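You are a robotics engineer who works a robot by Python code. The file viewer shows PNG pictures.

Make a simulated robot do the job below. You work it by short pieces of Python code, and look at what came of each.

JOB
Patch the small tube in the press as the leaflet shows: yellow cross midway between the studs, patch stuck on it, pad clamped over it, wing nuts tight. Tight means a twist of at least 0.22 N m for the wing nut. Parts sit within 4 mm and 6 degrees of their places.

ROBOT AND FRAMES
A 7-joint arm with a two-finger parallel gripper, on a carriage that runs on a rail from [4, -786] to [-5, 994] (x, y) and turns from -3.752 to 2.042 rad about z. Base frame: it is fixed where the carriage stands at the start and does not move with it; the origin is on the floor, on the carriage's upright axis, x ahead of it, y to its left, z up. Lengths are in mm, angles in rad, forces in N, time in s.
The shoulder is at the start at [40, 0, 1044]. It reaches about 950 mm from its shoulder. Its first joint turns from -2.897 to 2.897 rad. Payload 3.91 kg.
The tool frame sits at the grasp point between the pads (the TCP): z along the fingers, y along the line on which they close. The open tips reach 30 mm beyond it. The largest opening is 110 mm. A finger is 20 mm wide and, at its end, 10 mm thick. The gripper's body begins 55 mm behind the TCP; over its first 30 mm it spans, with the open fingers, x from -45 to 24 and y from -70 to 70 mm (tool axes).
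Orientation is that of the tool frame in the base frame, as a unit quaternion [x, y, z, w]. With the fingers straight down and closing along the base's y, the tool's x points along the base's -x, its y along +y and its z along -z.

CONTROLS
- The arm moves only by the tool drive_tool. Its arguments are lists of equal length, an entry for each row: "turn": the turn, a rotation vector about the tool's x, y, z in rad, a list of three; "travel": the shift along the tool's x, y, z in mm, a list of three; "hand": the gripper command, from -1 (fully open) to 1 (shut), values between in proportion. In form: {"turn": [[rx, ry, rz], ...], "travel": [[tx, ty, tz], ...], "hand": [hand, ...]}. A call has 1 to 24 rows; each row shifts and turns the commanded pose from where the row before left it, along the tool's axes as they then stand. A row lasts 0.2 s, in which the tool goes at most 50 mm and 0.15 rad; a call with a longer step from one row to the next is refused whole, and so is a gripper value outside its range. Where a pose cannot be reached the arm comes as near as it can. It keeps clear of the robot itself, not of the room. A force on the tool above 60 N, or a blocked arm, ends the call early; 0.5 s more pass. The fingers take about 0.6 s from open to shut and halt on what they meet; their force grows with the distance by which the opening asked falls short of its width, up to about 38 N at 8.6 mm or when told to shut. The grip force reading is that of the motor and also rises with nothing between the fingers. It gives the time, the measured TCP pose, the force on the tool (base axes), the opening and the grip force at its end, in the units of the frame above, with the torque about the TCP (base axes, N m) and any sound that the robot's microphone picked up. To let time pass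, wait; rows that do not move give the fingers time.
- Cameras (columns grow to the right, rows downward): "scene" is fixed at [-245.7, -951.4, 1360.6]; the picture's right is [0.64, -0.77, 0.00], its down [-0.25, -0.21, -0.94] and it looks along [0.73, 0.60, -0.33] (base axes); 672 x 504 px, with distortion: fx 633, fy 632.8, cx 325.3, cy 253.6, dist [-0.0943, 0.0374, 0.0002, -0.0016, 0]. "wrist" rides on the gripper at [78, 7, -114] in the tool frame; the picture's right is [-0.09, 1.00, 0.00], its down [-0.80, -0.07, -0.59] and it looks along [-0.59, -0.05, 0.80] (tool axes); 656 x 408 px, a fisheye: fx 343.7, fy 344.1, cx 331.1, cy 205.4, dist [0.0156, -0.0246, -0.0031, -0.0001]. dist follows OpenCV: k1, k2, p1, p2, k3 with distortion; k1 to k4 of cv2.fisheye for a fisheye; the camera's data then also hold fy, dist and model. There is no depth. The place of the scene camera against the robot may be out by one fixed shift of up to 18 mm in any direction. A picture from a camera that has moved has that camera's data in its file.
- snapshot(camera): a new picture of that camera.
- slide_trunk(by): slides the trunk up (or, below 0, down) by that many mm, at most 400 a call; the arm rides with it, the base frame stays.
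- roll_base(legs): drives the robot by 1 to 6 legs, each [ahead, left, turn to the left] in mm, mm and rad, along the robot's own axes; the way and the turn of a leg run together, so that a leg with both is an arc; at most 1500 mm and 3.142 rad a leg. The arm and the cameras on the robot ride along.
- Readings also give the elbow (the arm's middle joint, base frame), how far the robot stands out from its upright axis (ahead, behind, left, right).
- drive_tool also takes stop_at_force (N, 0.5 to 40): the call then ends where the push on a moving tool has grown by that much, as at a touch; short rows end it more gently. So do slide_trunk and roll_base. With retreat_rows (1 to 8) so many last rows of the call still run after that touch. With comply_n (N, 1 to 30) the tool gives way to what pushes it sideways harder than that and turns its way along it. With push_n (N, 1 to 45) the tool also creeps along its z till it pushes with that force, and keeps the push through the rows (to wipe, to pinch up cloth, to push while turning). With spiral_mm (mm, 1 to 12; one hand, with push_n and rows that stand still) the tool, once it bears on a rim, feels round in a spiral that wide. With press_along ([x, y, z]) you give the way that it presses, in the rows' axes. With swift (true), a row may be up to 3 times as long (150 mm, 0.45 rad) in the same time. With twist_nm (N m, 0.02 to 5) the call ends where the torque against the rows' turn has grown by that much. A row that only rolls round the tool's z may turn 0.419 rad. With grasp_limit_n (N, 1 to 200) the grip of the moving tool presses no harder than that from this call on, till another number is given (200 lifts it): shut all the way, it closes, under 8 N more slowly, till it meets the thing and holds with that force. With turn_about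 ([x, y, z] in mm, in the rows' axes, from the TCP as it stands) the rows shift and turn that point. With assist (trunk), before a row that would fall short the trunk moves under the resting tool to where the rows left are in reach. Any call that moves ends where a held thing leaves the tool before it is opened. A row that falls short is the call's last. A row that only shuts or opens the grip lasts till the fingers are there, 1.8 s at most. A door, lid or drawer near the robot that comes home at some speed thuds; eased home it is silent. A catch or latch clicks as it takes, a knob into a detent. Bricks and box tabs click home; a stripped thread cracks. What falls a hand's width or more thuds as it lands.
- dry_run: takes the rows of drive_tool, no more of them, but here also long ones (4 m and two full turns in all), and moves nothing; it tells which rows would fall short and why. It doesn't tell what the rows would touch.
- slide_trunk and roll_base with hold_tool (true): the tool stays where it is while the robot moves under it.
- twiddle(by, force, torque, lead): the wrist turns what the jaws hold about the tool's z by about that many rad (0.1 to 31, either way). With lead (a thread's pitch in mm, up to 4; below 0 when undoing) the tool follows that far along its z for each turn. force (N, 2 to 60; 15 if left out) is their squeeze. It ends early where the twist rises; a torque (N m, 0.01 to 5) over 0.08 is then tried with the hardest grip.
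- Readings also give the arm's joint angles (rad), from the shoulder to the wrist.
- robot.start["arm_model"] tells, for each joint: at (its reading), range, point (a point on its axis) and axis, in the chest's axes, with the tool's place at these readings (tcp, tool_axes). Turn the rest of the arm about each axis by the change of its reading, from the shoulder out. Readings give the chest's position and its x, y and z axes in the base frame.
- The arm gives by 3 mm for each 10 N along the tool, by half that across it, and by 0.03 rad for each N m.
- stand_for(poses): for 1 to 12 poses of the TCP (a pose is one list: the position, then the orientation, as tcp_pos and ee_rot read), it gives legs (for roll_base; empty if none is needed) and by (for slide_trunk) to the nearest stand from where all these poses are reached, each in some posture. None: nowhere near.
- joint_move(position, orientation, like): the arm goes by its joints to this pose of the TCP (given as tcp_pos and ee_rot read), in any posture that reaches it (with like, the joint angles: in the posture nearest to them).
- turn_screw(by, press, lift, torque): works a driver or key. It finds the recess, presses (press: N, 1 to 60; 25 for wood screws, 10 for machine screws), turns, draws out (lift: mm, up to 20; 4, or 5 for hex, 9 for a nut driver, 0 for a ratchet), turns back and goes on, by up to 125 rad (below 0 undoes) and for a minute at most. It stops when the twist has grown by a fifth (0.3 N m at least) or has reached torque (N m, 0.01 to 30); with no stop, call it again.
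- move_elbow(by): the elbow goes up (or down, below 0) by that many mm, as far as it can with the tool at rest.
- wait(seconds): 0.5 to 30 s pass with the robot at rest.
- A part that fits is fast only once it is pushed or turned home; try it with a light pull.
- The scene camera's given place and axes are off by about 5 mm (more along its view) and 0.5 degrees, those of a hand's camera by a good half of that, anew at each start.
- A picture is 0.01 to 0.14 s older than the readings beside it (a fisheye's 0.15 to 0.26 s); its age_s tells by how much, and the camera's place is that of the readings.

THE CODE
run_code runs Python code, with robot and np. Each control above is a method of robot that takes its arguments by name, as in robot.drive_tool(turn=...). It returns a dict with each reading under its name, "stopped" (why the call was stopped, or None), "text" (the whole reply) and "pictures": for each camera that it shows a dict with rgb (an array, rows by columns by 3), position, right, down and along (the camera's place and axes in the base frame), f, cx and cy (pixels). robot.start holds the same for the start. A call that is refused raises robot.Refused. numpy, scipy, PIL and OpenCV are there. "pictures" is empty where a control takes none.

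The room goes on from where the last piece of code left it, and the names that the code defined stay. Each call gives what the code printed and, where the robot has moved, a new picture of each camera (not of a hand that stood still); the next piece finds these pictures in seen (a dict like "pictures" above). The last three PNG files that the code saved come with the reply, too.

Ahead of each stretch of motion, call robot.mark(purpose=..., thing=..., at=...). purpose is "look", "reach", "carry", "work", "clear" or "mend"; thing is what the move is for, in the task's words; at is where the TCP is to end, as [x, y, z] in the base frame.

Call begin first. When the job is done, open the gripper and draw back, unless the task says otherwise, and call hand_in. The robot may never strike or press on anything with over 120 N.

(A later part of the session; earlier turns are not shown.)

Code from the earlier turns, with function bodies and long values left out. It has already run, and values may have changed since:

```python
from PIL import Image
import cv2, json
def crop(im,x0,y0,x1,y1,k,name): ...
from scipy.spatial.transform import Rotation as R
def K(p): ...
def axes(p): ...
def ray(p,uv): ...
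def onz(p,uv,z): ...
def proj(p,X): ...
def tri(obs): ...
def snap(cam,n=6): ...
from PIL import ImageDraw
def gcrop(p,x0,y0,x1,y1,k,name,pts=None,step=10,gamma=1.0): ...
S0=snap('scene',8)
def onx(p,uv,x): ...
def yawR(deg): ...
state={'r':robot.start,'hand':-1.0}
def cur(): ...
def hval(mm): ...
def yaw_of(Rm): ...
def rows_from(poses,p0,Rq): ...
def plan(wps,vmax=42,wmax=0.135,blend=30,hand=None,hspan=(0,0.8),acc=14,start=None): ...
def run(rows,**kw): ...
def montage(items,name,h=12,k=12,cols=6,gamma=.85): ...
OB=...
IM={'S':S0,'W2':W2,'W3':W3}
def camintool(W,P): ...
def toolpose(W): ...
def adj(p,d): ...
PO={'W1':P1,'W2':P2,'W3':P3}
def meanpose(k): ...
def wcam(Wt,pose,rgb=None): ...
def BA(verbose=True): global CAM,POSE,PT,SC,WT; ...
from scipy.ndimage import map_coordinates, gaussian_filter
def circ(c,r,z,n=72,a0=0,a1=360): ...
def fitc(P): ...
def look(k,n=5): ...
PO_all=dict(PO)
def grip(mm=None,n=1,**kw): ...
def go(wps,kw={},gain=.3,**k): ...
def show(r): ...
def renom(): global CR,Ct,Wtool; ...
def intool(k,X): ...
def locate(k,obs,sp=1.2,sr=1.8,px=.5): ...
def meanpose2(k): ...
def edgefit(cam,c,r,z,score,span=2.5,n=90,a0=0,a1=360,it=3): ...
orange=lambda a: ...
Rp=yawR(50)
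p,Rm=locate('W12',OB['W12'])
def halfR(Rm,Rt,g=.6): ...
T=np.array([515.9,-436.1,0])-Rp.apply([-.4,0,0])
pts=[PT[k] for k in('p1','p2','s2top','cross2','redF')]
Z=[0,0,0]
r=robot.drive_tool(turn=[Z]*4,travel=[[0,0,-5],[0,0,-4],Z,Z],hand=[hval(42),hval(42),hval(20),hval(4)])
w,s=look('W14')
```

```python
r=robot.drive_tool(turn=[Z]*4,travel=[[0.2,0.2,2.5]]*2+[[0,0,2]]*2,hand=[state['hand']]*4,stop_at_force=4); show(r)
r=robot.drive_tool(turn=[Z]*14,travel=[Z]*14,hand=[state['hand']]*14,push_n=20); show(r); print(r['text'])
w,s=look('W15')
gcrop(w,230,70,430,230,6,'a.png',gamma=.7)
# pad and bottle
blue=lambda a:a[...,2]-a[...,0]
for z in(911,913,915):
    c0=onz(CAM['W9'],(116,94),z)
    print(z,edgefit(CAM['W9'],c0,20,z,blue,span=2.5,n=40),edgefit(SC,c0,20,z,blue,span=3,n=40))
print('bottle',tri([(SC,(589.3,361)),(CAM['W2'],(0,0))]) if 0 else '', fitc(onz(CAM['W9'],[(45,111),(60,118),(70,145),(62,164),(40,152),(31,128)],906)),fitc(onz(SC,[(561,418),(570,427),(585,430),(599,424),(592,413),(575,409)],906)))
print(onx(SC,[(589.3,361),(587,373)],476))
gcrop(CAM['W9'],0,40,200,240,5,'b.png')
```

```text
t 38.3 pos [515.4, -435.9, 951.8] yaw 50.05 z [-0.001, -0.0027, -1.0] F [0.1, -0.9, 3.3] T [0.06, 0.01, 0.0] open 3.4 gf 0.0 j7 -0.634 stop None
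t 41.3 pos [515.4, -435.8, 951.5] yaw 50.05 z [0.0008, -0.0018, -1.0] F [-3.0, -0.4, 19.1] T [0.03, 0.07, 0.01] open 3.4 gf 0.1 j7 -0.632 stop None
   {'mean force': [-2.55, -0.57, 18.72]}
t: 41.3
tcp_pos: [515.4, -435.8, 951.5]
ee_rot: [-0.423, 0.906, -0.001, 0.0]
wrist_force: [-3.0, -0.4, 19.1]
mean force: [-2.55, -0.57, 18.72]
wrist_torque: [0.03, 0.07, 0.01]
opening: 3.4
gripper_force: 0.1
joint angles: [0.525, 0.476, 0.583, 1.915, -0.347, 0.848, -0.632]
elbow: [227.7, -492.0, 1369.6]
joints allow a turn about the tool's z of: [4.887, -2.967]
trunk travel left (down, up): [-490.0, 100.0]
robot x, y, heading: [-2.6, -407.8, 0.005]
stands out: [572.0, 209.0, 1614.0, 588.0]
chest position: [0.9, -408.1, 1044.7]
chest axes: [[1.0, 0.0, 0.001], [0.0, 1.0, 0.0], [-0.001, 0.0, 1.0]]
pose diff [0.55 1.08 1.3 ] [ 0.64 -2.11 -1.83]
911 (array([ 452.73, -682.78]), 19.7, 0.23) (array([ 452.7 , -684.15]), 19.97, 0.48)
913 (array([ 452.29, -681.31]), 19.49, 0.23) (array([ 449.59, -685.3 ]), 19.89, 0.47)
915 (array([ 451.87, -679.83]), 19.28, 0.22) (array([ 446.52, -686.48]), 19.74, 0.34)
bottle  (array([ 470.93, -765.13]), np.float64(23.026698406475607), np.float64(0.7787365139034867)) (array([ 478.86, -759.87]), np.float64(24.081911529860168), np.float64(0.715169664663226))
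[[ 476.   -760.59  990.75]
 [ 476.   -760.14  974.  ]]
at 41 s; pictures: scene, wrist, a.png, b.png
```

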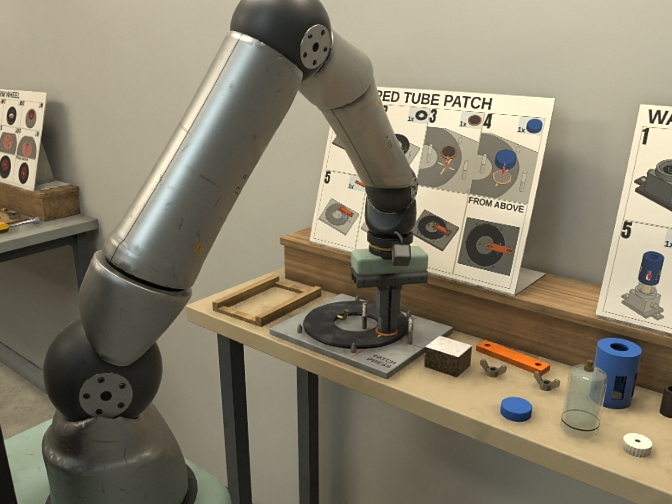

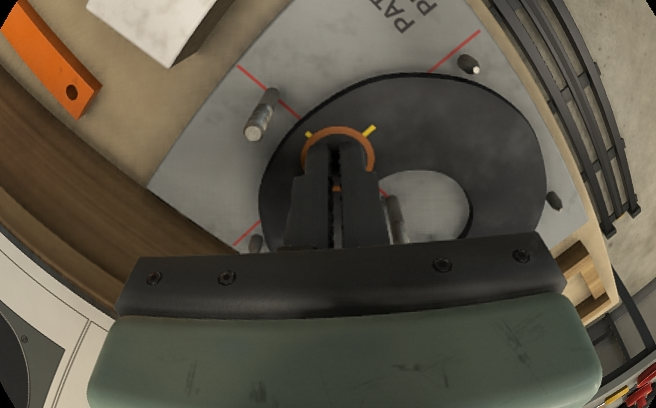

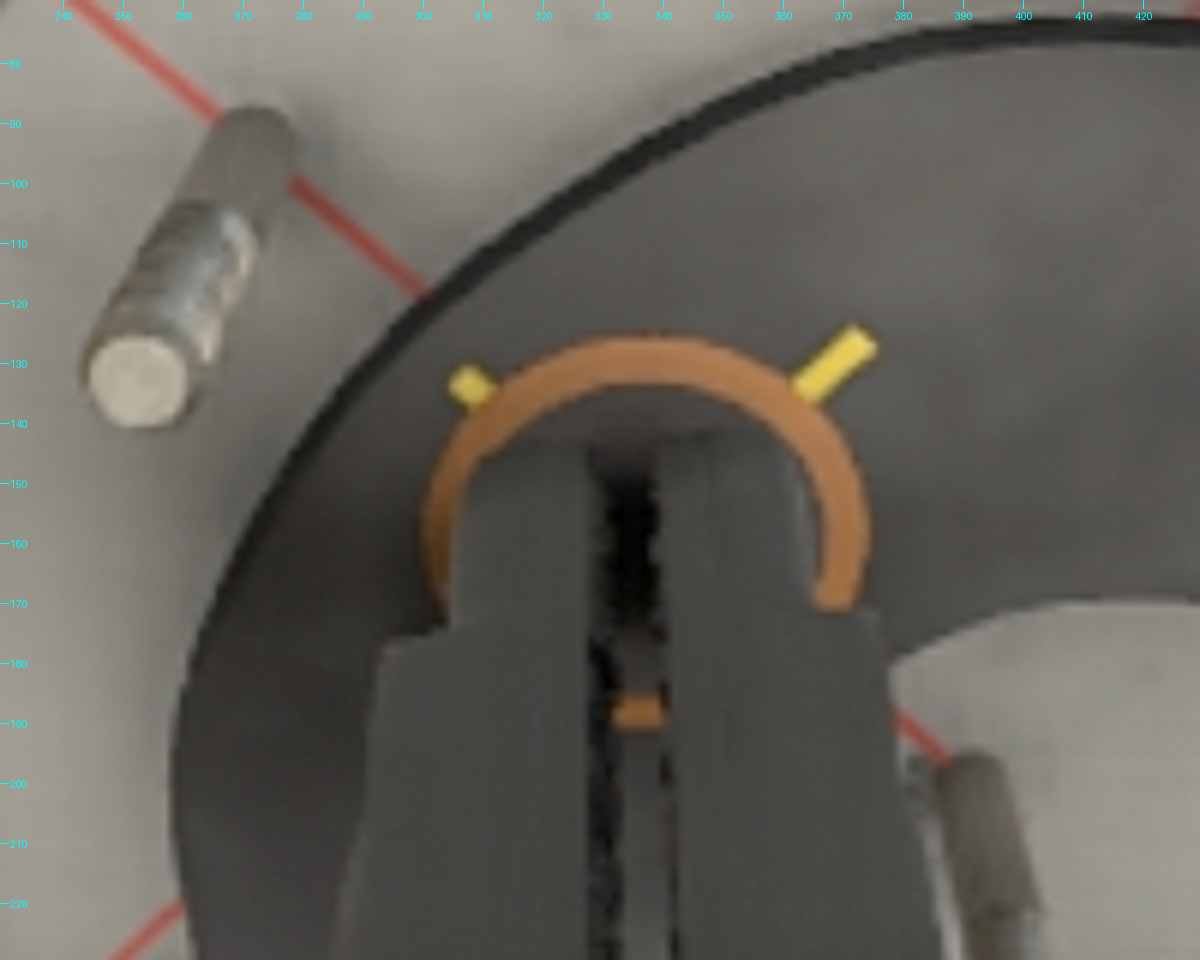

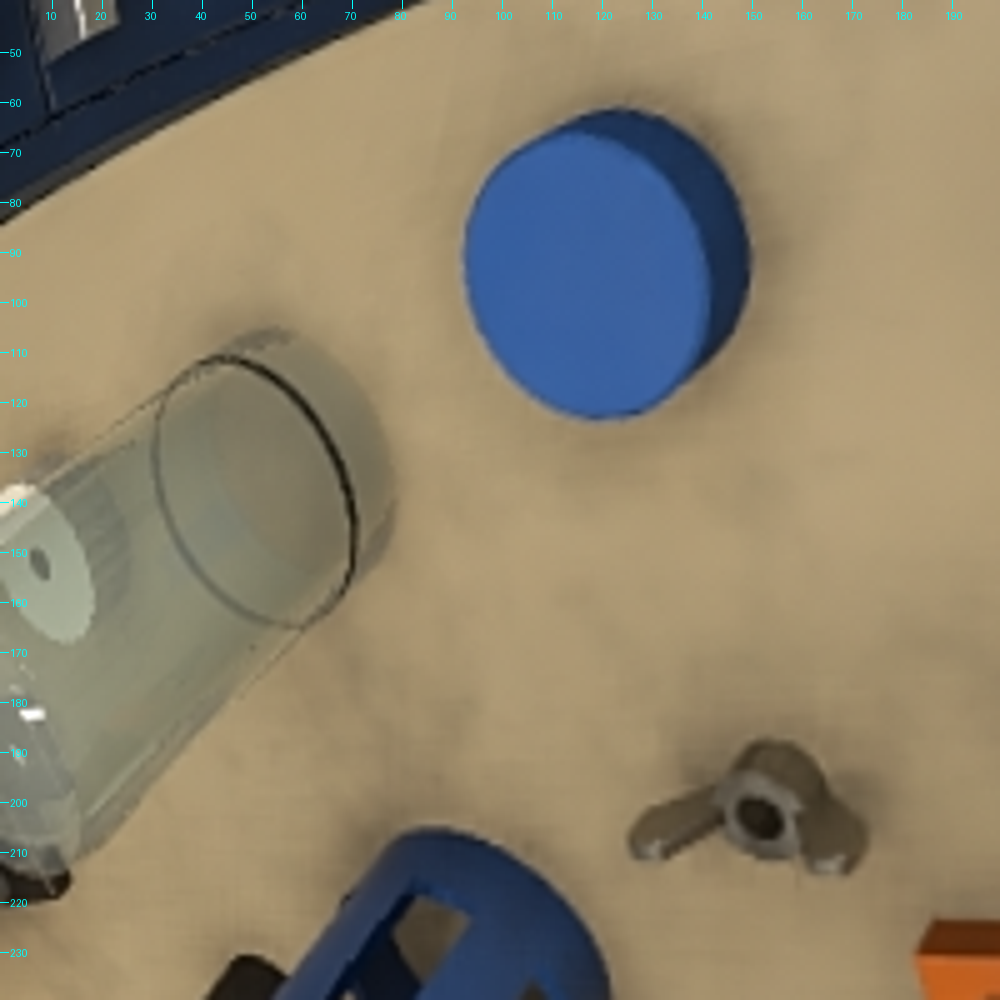

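```python
p,Rm=cur(); state['cmd']=(p-np.array([0,0,5.5]),Rm)
Pd=np.array([452.7,-683.3]); Rq=yawR(60)
robot.mark(purpose='reach',thing='pad',at=[Pd[0],Pd[1],933.5])
r=go([([p[0],p[1],1005],yawR(50)),([Pd[0],Pd[1],1000],Rq),([Pd[0],Pd[1],955],Rq)],blend=22,hand=hval(56),hspan=(.2,.7),kw=dict(grasp_limit_n=15))
w,s=look('W16')
for z in(910,911,912): print(z,edgefit(w,Pd,19.7,z,lambda a:a[...,2]*2-a[...,0],span=3.5,n=40))
gcrop(w,0,0,656,270,3,'a.png',gamma=.8,step=20)
gcrop(s,340,290,440,360,12,'b.png',gamma=.7,pts=proj(s,[[515.55,-435.5,920.8]]))
```

```text
t 44.0 pos [452.4, -683.8, 950.6] yaw 60.00 z [-0.002, 0.0035, -1.0] F [-0.4, -0.2, 0.1] T [-0.03, 0.0, -0.01] open 55.9 gf 0.0 j7 -1.367 stop None
   err [-0.3 -0.5 -4.4] [3.46 2.   0.03]
pose diff [1.52 0.1  0.15] [-0.44  1.2  -0.23]
910 (array([ 451.61, -684.36]), 19.7, 0.33)
911 (array([ 451.37, -684.81]), 19.59, 0.37)
912 (array([ 451.08, -685.26]), 19.46, 0.37)
at 44 s; pictures: scene, wrist, a.png, b.png
```

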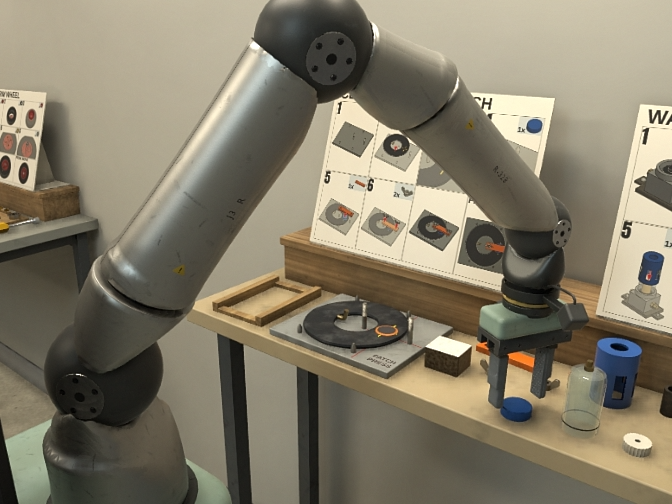

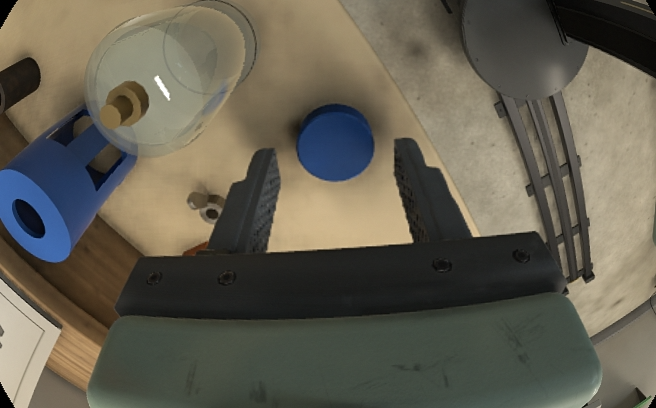

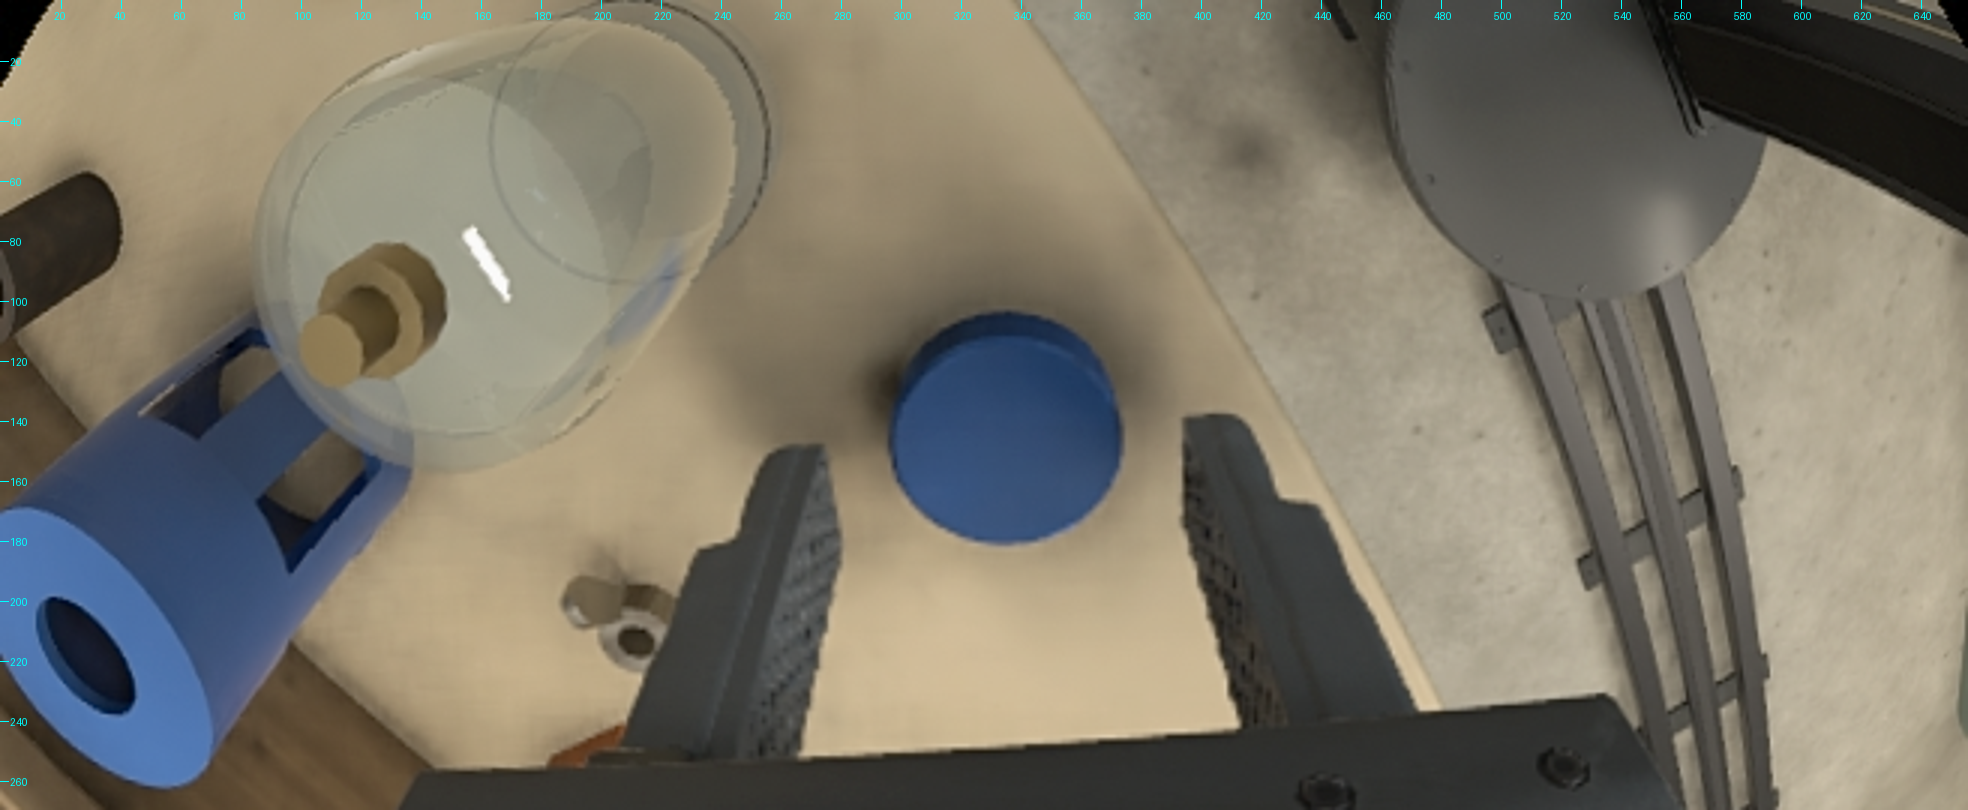

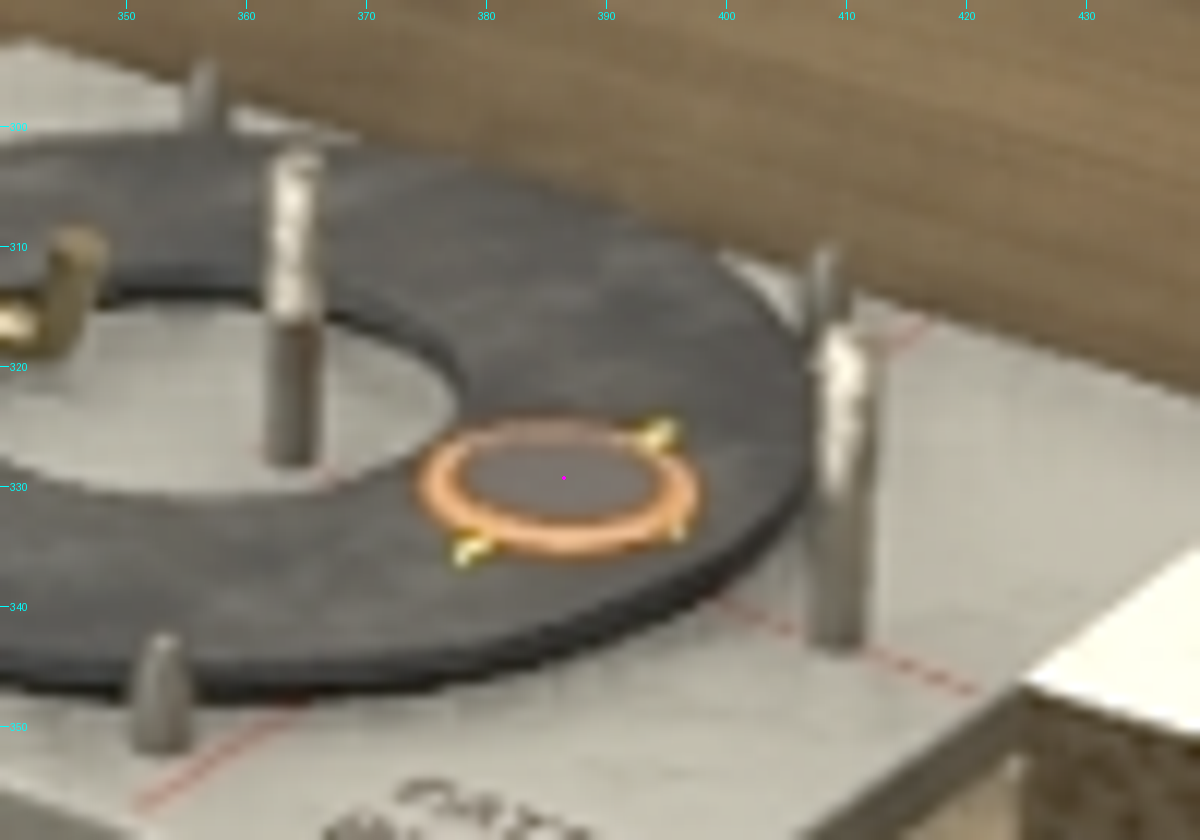

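```python
top=[(334,111.7),(373.5,146),(334,180.7),(295.5,147),(306,122),(362,121.5),(362,170),(307,171)]
c,rr,sd=fitc(onz(w,top,911)); print(c,rr,sd,POSE['W16'][0])
state['cmd']=(POSE['W16'][0],halfR(POSE['W16'][1],Rq))
r=go([([c[0],c[1],933],Rq)],vmax=8,acc=5)
r=grip(grasp_limit_n=15)
w,s=look('W17')
gcrop(w,250,90,420,230,7,'a.png',gamma=.7)
```

```text
[ 452.11 -685.5 ] 19.595960008451563 0.10381366378504735 [ 453.16 -683.75  950.68]
t 45.2 pos [451.5, -686.1, 933.7] yaw 60.00 z [-0.0027, 0.0007, -1.0] F [-0.2, 1.2, 0.4] T [0.0, -0.04, 0.01] open 55.9 gf 0.1 j7 -1.356 stop None
   err [-0.61 -0.6   0.7 ] [0.73 2.73 0.03]
t 46.6 pos [451.5, -686.1, 933.7] yaw 60.00 z [-0.0027, 0.0007, -1.0] F [0.8, 0.0, -0.7] T [0.0, 0.05, 0.0] open 37.8 gf 13.5 j7 -1.356 stop None
   {'mean force': [-0.02, 0.26, 0.02]}
pose diff [0.51 0.07 1.61] [ 1.2  -0.26 -0.39]
at 47 s; pictures: scene, wrist, a.png
```

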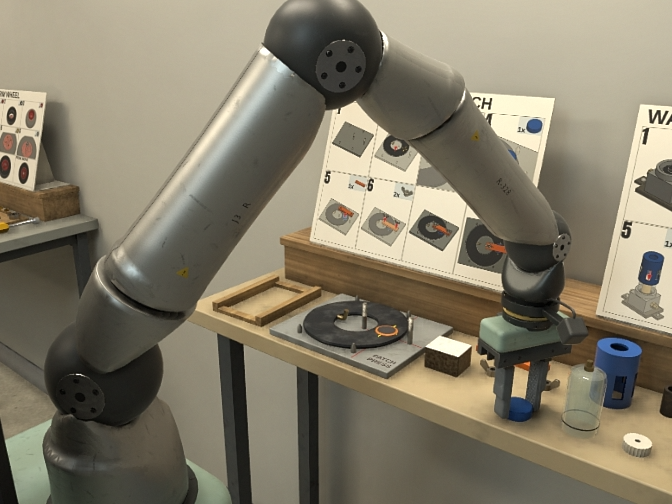

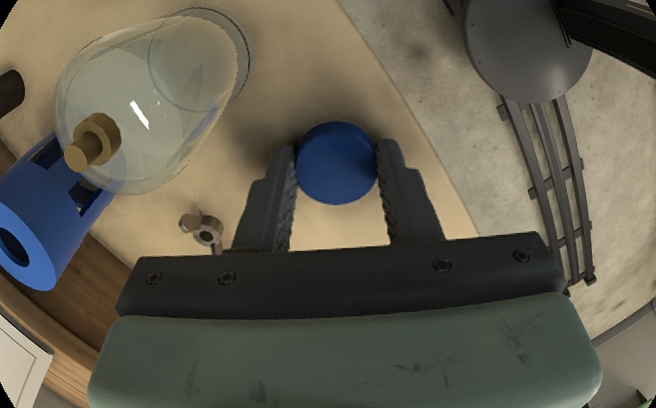

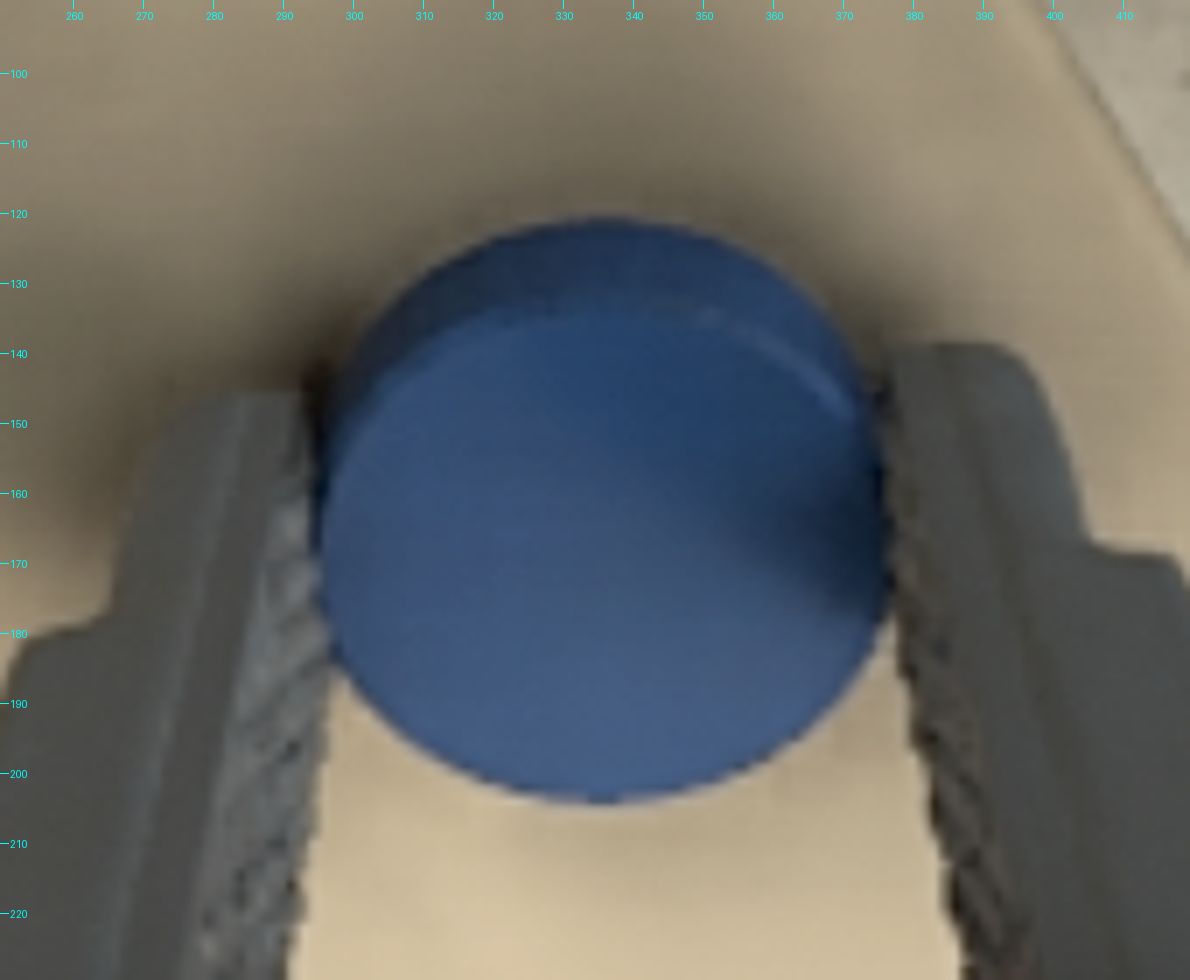

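```python
top=[(336,133),(377,167),(336,204.3),(294.7,168),(306,143.7),(365,143),(365,194),(307,194)]
cp,rr,sd=fitc(onz(WT,top,23.3)); print(cp,rr,sd)
p=state['cmd'][0]; Rq2=yawR(52)
T=np.array([515.4,-435.6,0])-Rq2.apply([cp[0],cp[1],0])
robot.mark(purpose='carry',thing='pad',at=[T[0],T[1],955.5])
r=go([([p[0],p[1]+3,1005],Rq),([T[0],T[1],1008],Rq2),([T[0],T[1],966],Rq2)],blend=22)
w,s=look('W18')
names=('s2top','p2','p1','redF','h1','blkBL','pcBR')
# track landmarks from a similar earlier view
def track(k,ref,names,h=9,srch=12):
    out={}
    for n in names:
        X=PT[n]; ex=np.array([1.,0,0]); ey=np.array([0,1.,0])
        A=np.float32(proj(CAM[k],[X,X+4*ex,X+4*ey])); B=np.float32(proj(CAM[ref],[X,X+4*ex,X+4*ey])); B+=np.float32(OB[ref][n])-B[0].copy()
        u=4; a0=A[0].copy()
        M=cv2.getAffineTransform(np.float32((A-a0)*u+h*u),B)
        t=cv2.warpAffine(IM[ref]['rgb'],M,(2*h*u+1,)*2,flags=cv2.INTER_CUBIC|cv2.WARP_INVERSE_MAP)
        H=h+srch; M2=np.array([[1/u,0,a0[0]-H],[0,1/u,a0[1]-H]])
        im=cv2.warpAffine(IM[k]['rgb'],M2,(2*H*u+1,)*2,flags=cv2.INTER_CUBIC|cv2.WARP_INVERSE_MAP)
        m=cv2.matchTemplate(im,t,cv2.TM_CCOEFF_NORMED); j,i=np.unravel_index(m.argmax(),m.shape)
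        if m.max()>.85: out[n]=(float(a0[0]+i/u-srch),float(a0[1]+j/u-srch))
        print(n,round(float(m.max()),2),round(i/u-srch,2),round(j/u-srch,2),end=' | ')
    print(); return out
o=track('W18','W12',names); p,Rm=locate('W18',o); print('pad',p+Rm.apply([cp[0],cp[1],30]))
gcrop(s,340,280,440,360,12,'b.png',gamma=.7)
```

```text
[-1.62  0.15] 19.37726310660083 0.10045057511217453
t 49.3 pos [514.6, -437.1, 967.5] yaw 52.21 z [0.0009, -0.0018, -1.0] F [0.0, 0.8, 0.5] T [0.0, -0.01, -0.02] open 37.8 gf 14.4 j7 -0.693 stop None
   err [ 0.08 -0.13  1.5 ] [-1.8  -0.88  3.62]
pose diff [-0.    1.21  0.02] [ 0.84  3.18 -1.26]
s2top 0.98 2.5 0.75 | p2 0.99 0.25 1.0 | p1 1.0 -0.75 0.0 | redF 0.98 0.0 1.25 | h1 0.99 1.75 0.25 | blkBL 0.99 3.0 0.0 | pcBR 0.99 1.25 0.25 | 
locate [ 0.06 -0.98  1.11  0.39  1.19  1.13] res [-0.13 -0.3   0.02  0.04  0.22 -0.05  0.23  0.02  0.09 -0.11 -0.56  0.6   0.4  -0.28]
pad [ 515.47 -436.14  938.62]
at 49 s; pictures: scene, wrist, b.png
```

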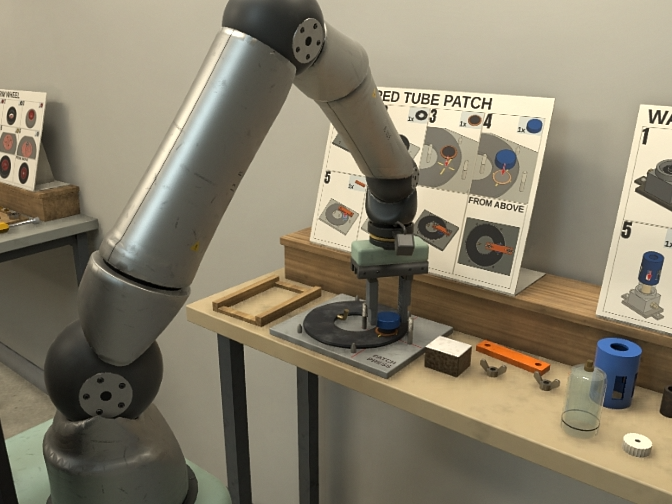

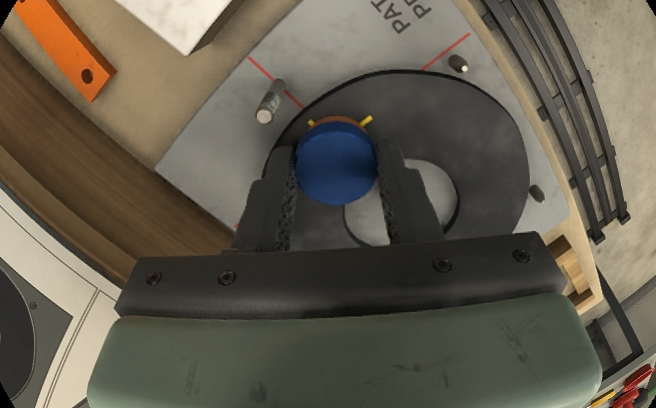

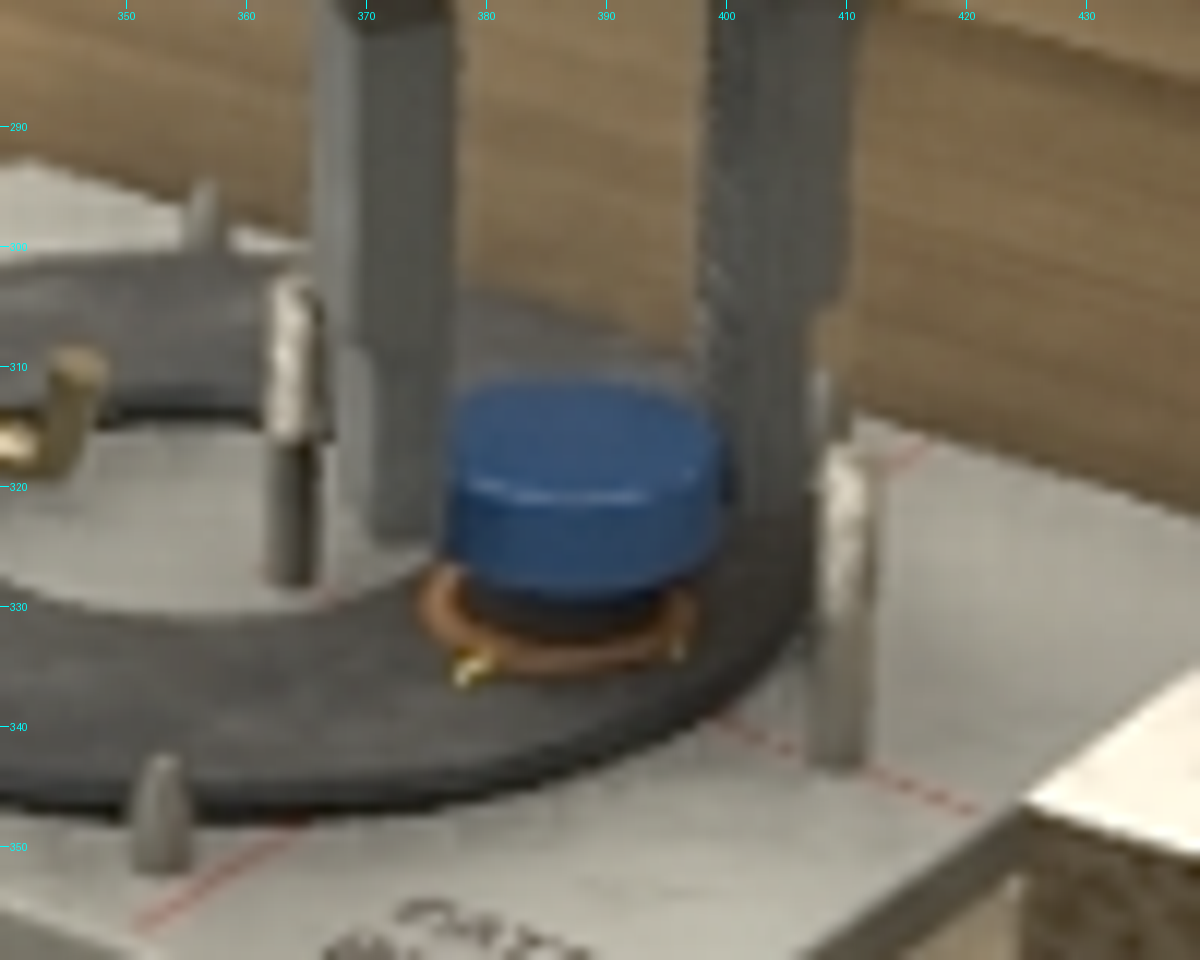

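```python
state['cmd']=(p,halfR(Rm,Rq2))
T=np.array([515.3,-435.3,0])-Rq2.apply([cp[0],cp[1],0])
r=go([([T[0],T[1],953.5],Rq2)],vmax=3.5,acc=2,kw=dict(stop_at_force=5))
w,s=look('W19')
o=track('W19','W12',names); p,Rm=locate('W19',o); print('pad',p+Rm.apply([cp[0],cp[1],30]))
gcrop(s,340,280,440,360,12,'c.png',gamma=.7)
gcrop(S0,470,230,672,420,6,'a.png')
gcrop(IM['W2'],0,90,300,330,5,'b.png')
```

```text
t 51.2 pos [513.8, -436.7, 956.3] yaw 52.21 z [-0.0009, -0.0027, -1.0] F [0.5, 0.1, 0.9] T [-0.01, 0.01, 0.01] open 37.8 gf 13.6 j7 -0.681 stop stopped in row 7: the force on the tool changed by as much as was asked; the commanded pose now lies on the row's line, as far along as the tool got
   {'stopped in row 7': "the force on the tool changed by as much as was asked; the commanded pose now lies on the row's line, as far along as the tool got"}
pose diff [0.91 0.28 1.62] [1.44 1.13 0.69]
s2top 0.99 -0.5 1.25 | p2 0.99 0.75 0.5 | p1 1.0 0.5 1.25 | redF 0.98 0.75 0.5 | h1 0.99 -0.75 0.0 | blkBL 0.99 -0.25 -0.25 | pcBR 0.98 -1.0 0.5 | 
locate [ 0.    0.02 -0.86 -0.23 -0.15  1.38] res [ 0.14 -0.5   0.03  0.17 -0.02 -0.16  0.06 -0.02 -0.03  0.09 -0.41  0.45  0.34 -0.01]
pad [ 515.09 -435.23  926.25]
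at 51 s; pictures: scene, wrist, c.png, a.png, b.png
```

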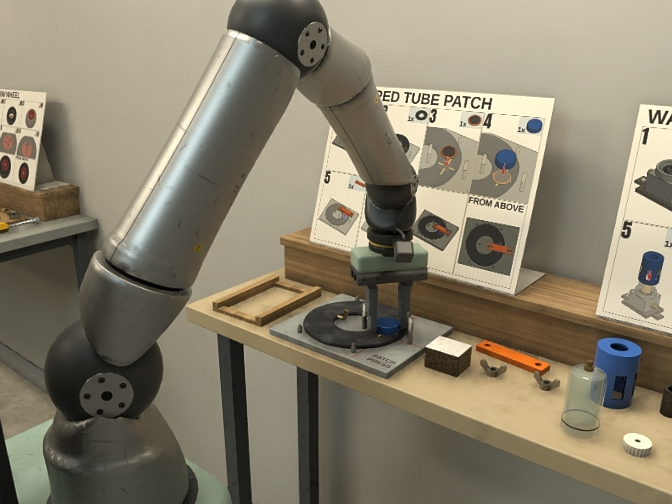

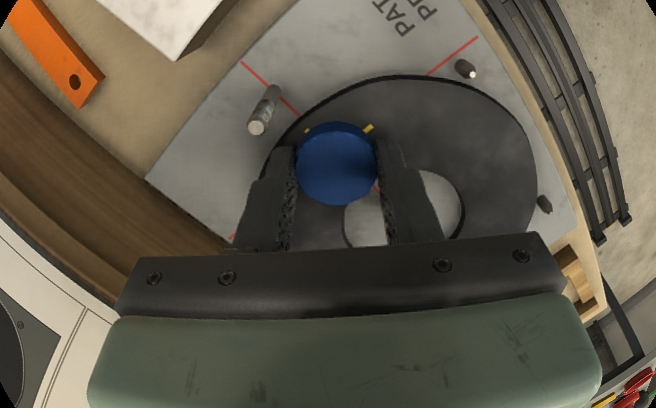

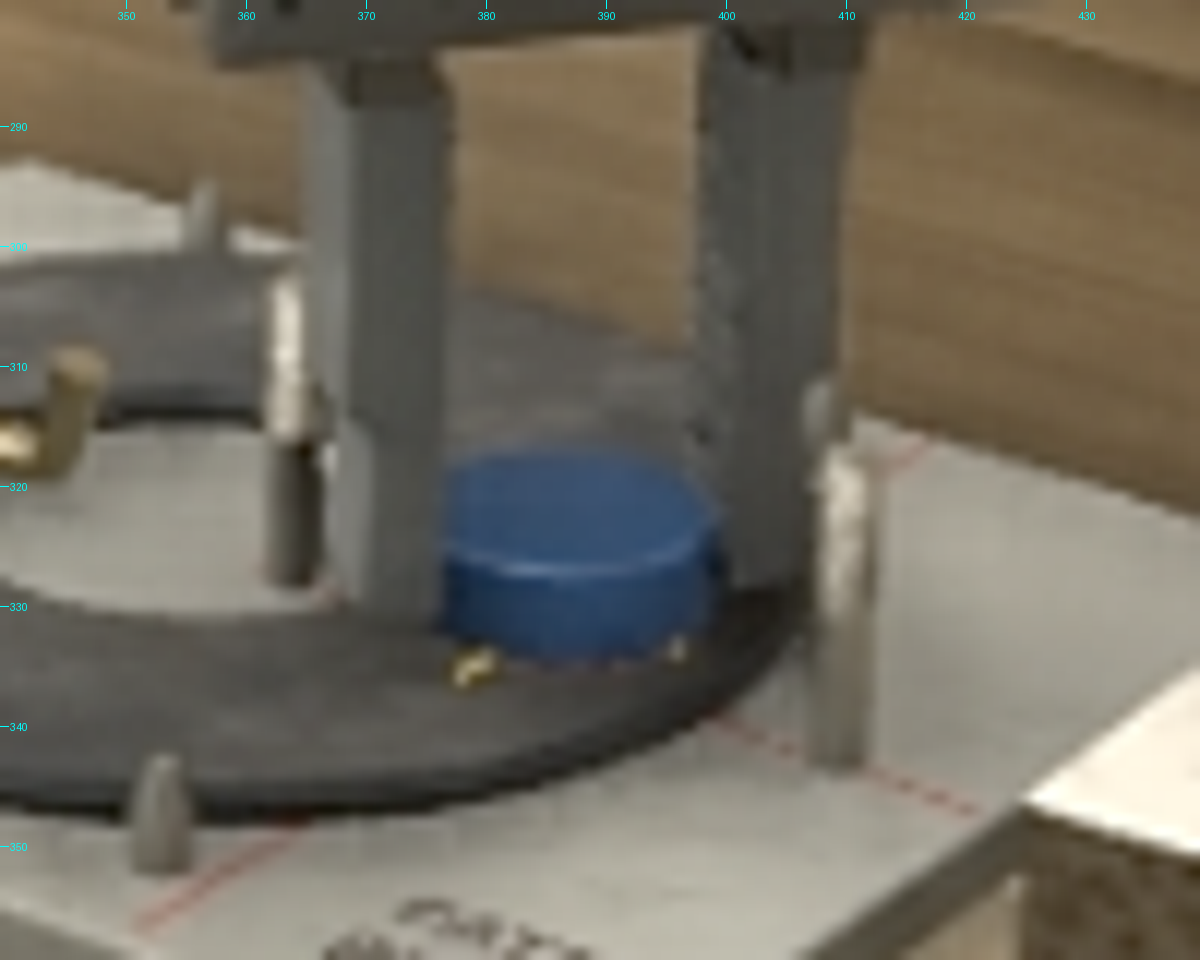

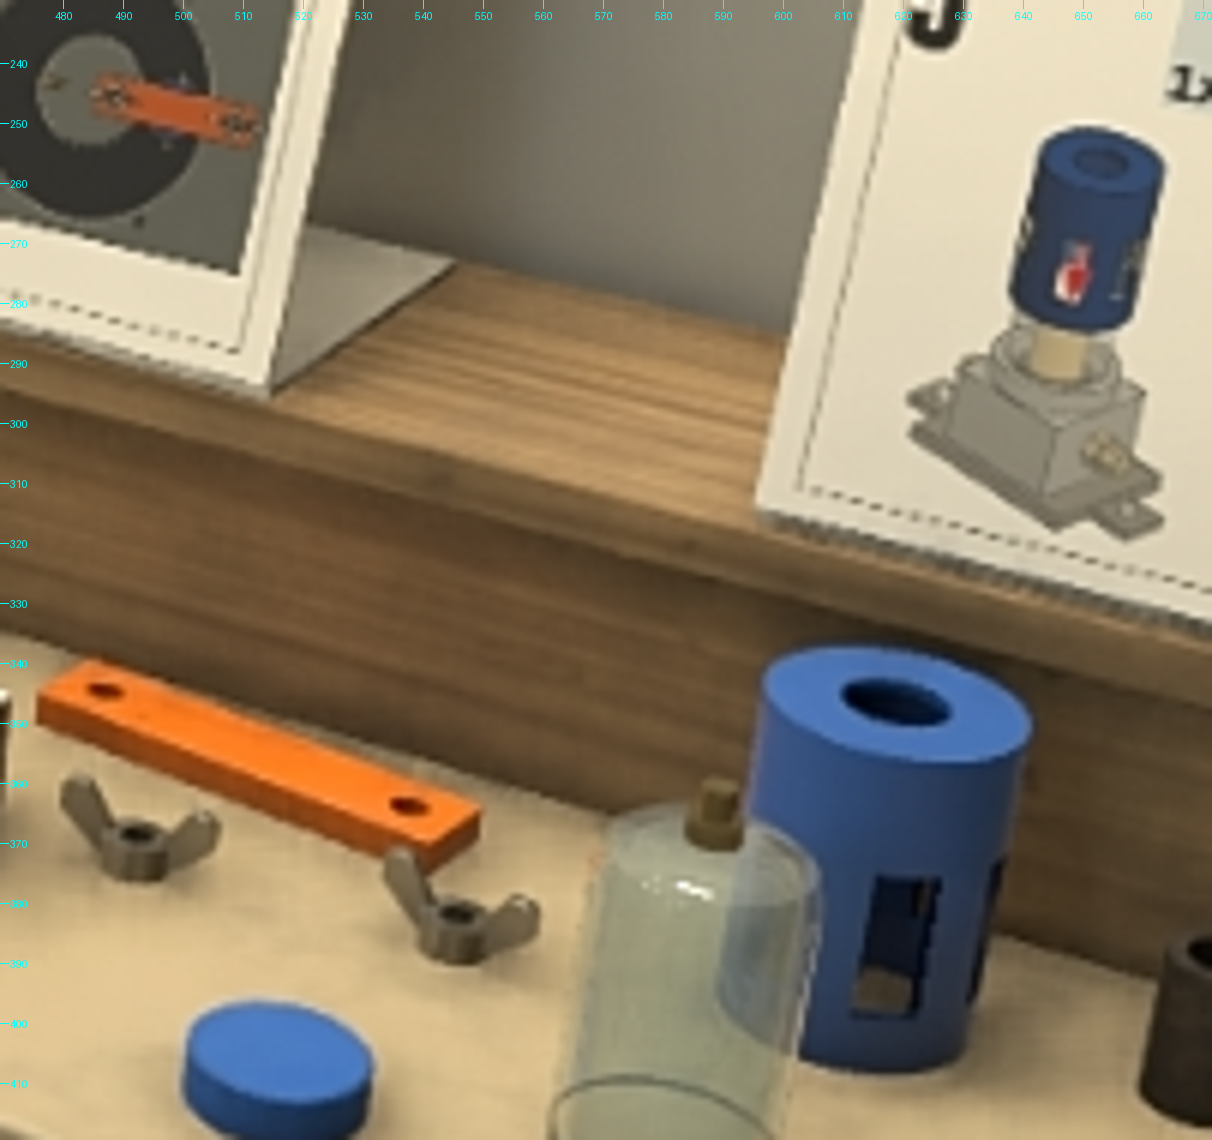

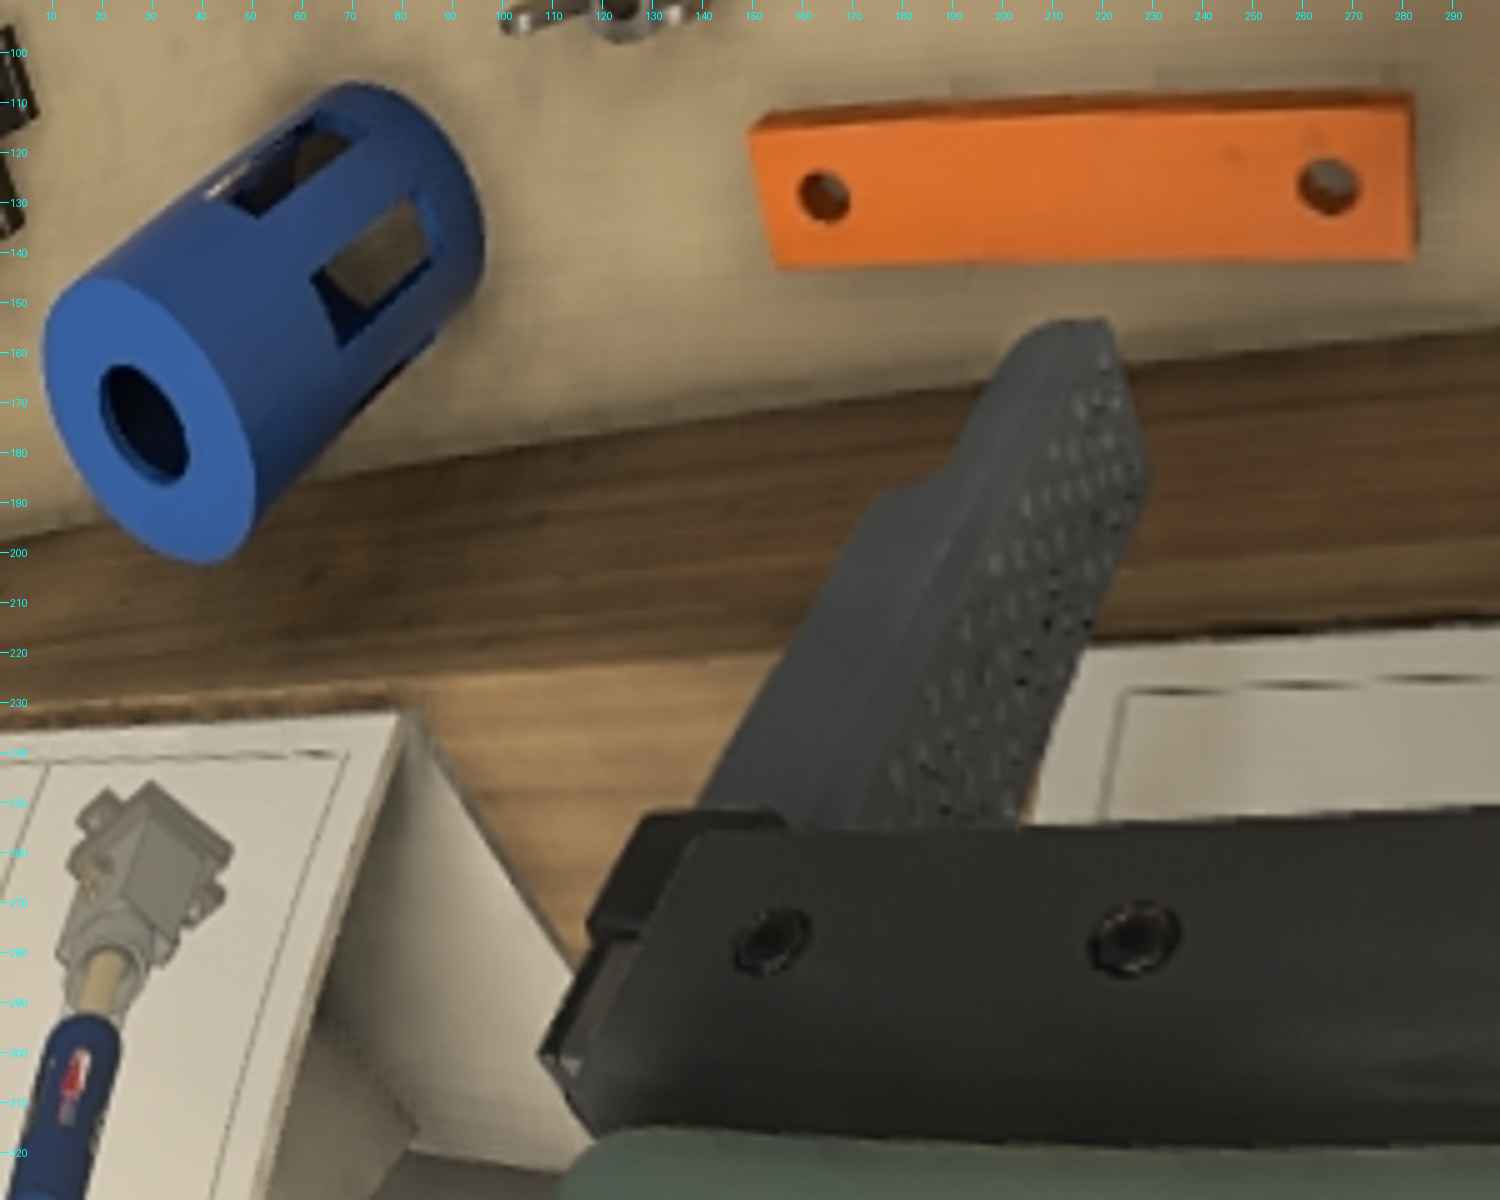

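```python
w2=CAM['W2']
print('leaf2 corner',*tri([(SC,(595.3,313.5)),(w2,(79.7,232))]))
print('leaf1 frame',*tri([(SC,(509.5,288)),(w2,(224.5,228))]))
print('cyl top',*tri([(SC,(618.8,346.5)),(w2,(28.5,174.5))]))
print('shelf base',onz(w2,[(100,180),(250,160)],899.3))
for z in (975,978,981): print(z,onz(SC,[(514.5,295.5),(560,308),(590,316)],z).ravel(),onz(w2,[(100,226),(150,221)],z).ravel())
print('bar',onz(w2,[(149.3,116),(154.7,143.3),(282,141.7),(281,111)],907.5))
def ony(p,uv,y):
    d=ray(p,uv); o=np.array(p['position'],float); return np.squeeze(o+d*((y-o[1])/d[:,1:2]))
for y in(-598,-602,-606): print(ony(SC,(555,98),y))
# hand housing extents from scene picture 1
p1,R1=POSE['W1']
for uv in[(633,296),(638,250),(418,247),(419,212),(425,200),(640,200)]: print(uv,R1.inv().apply(onx(SC,uv,p1[0]-22)-p1))
```

```text
leaf2 corner [ 620.1  -721.63  991.71] [0.65, 0.65]
leaf1 frame [ 617.34 -590.58  998.86] [0.38, 0.38]
cyl top [ 570.12 -771.28  975.41] [0.47, 0.47]
shelf base [[ 626.14 -762.84  899.3 ]
 [ 624.53 -595.08  899.3 ]]
975 [ 650.37 -586.88  975.    647.65 -662.05  975.    646.88 -708.05  975.  ] [ 627.49 -713.1   975.    625.74 -660.22  975.  ]
978 [ 643.39 -589.67  978.    640.7  -664.25  978.    639.93 -709.89  978.  ] [ 625.21 -709.78  978.    623.49 -657.78  978.  ]
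981 [ 636.41 -592.46  981.    633.74 -666.45  981.    632.97 -711.73  981.  ] [ 622.92 -706.46  981.    621.23 -655.35  981.  ]
bar [[ 568.02 -671.64  907.5 ]
 [ 593.41 -675.08  907.5 ]
 [ 606.48 -562.98  907.5 ]
 [ 580.42 -559.77  907.5 ]]
[ 707.8  -598.   1278.41]
[ 696.79 -602.   1279.35]
[ 685.79 -606.   1280.3 ]
(633, 296) [ 22.   -54.79 -54.15]
(638, 250) [ 22.   -53.77 -74.87]
(418, 247) [ 21.99  54.41 -53.68]
(419, 212) [ 21.99  54.73 -72.72]
(425, 200) [ 21.99  51.47 -79.64]
(640, 200) [ 22.   -51.5  -96.19]
at 51 s; pictures: none, as the robot has not moved
```

```python
def profile(cam,x,z0,z1,ys,n=161):
    zs=np.linspace(z0,z1,n); out=[]
    for y in ys:
        uv=proj(cam,np.c_[np.full(n,x),np.full(n,y),zs])
        out.append(np.stack([map_coordinates(cam['rgb'][...,c].astype(float),[uv[:,1],uv[:,0]],order=3,mode='constant') for c in range(3)],-1))
    return np.clip(np.array(out),0,255).transpose(1,0,2)[::-1]
ys=np.arange(-800,-200,0.4)
ims=[]
for k in('S','W2','W9','W10','W8','W12','W3'):
    a=profile(CAM[k],613,965,1005,ys); I=Image.fromarray((255*(a/255)**.6).astype(np.uint8)); d=ImageDraw.Draw(I)
    for z in range(970,1005,5):
        for X in range(0,1500,250): d.line([X,(1005-z)*4,X+8,(1005-z)*4],fill=(0,255,255)); d.text((X+10,(1005-z)*4-5),str(z),fill=(0,255,255))
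    d.text((60,2),k,fill=(255,0,255)); ims.append(np.array(I)); ims.append(np.zeros((4,len(ys),3),np.uint8))
Image.fromarray(np.vstack(ims)).save('a.png')
for k in('S','W2','W9','W10','W8','W12','W3'): print(k,CAM[k]['position'])
gcrop(IM['SW12'],340,225,440,345,10,'b.png',gamma=.6)
gcrop(IM['SW4'],255,220,325,315,11,'c.png',gamma=.6)
```

```text
Traceback (most recent call last):
  File "code35", line 11, in <module>
    a=profile(CAM[k],613,965,1005,ys); I=Image.fromarray((255*(a/255)**.6).astype(np.uint8)); d=ImageDraw.Draw(I)
              ~~~^^^
KeyError: 'W10'
at 51 s; pictures: none, as the robot has not moved
```

```python
def restore():
    for k in PO_all:
        if k not in CAM: POSE[k]=meanpose2(k); CAM[k]=wcam(WT,POSE[k],IM[k]['rgb'])
restore()
locate('W10',track('W10','W9',('p2','redF','s1top','s2top','n2','cross2')))
ims=[]
for k in('S','W2','W9','W10','W7','W12','W3'):
    a=profile(CAM[k],613,965,1005,ys); I=Image.fromarray((255*(a/255)**.6).astype(np.uint8)); d=ImageDraw.Draw(I)
    for z in range(970,1005,5):
        for X in range(0,1500,250): d.line([X,(1005-z)*4,X+8,(1005-z)*4],fill=(0,255,255)); d.text((X+10,(1005-z)*4-5),str(z),fill=(0,255,255))
    d.text((60,2),k,fill=(255,0,255)); ims.append(np.array(I)); ims.append(np.zeros((4,len(ys),3),np.uint8))
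Image.fromarray(np.vstack(ims)).save('a.png')
for k in('S','W2','W9','W10','W7','W12','W3'): print(k,CAM[k]['position'])
gcrop(IM['SW12'],340,225,440,345,10,'b.png',gamma=.6)
gcrop(IM['SW4'],255,220,325,315,11,'c.png',gamma=.6)
```

```text
p2 0.92 -0.5 1.75 | redF 0.97 -0.75 1.5 | s1top 0.9 -1.5 2.75 | s2top 0.93 -1.75 2.5 | n2 0.96 -1.0 1.25 | cross2 0.95 -1.25 2.0 | 
locate [-0.86  1.03 -0.65 -0.63 -0.44  1.03] res [-0.27  0.19  0.01  0.19  0.45 -0.48 -0.02 -0.02 -0.08  0.05  0.04  0.03]
S [-245.73 -944.53 1360.15]
W2 [ 490.83 -514.52 1154.46]
W9 [ 412.   -544.84 1097.98]
W10 [ 407.87 -546.35 1078.65]
W7 [ 457.87 -292.56 1075.88]
W12 [ 461.41 -494.36 1077.56]
W3 [ 410.52 -306.08 1145.17]
at 51 s; pictures: a.png, b.png, c.png
```

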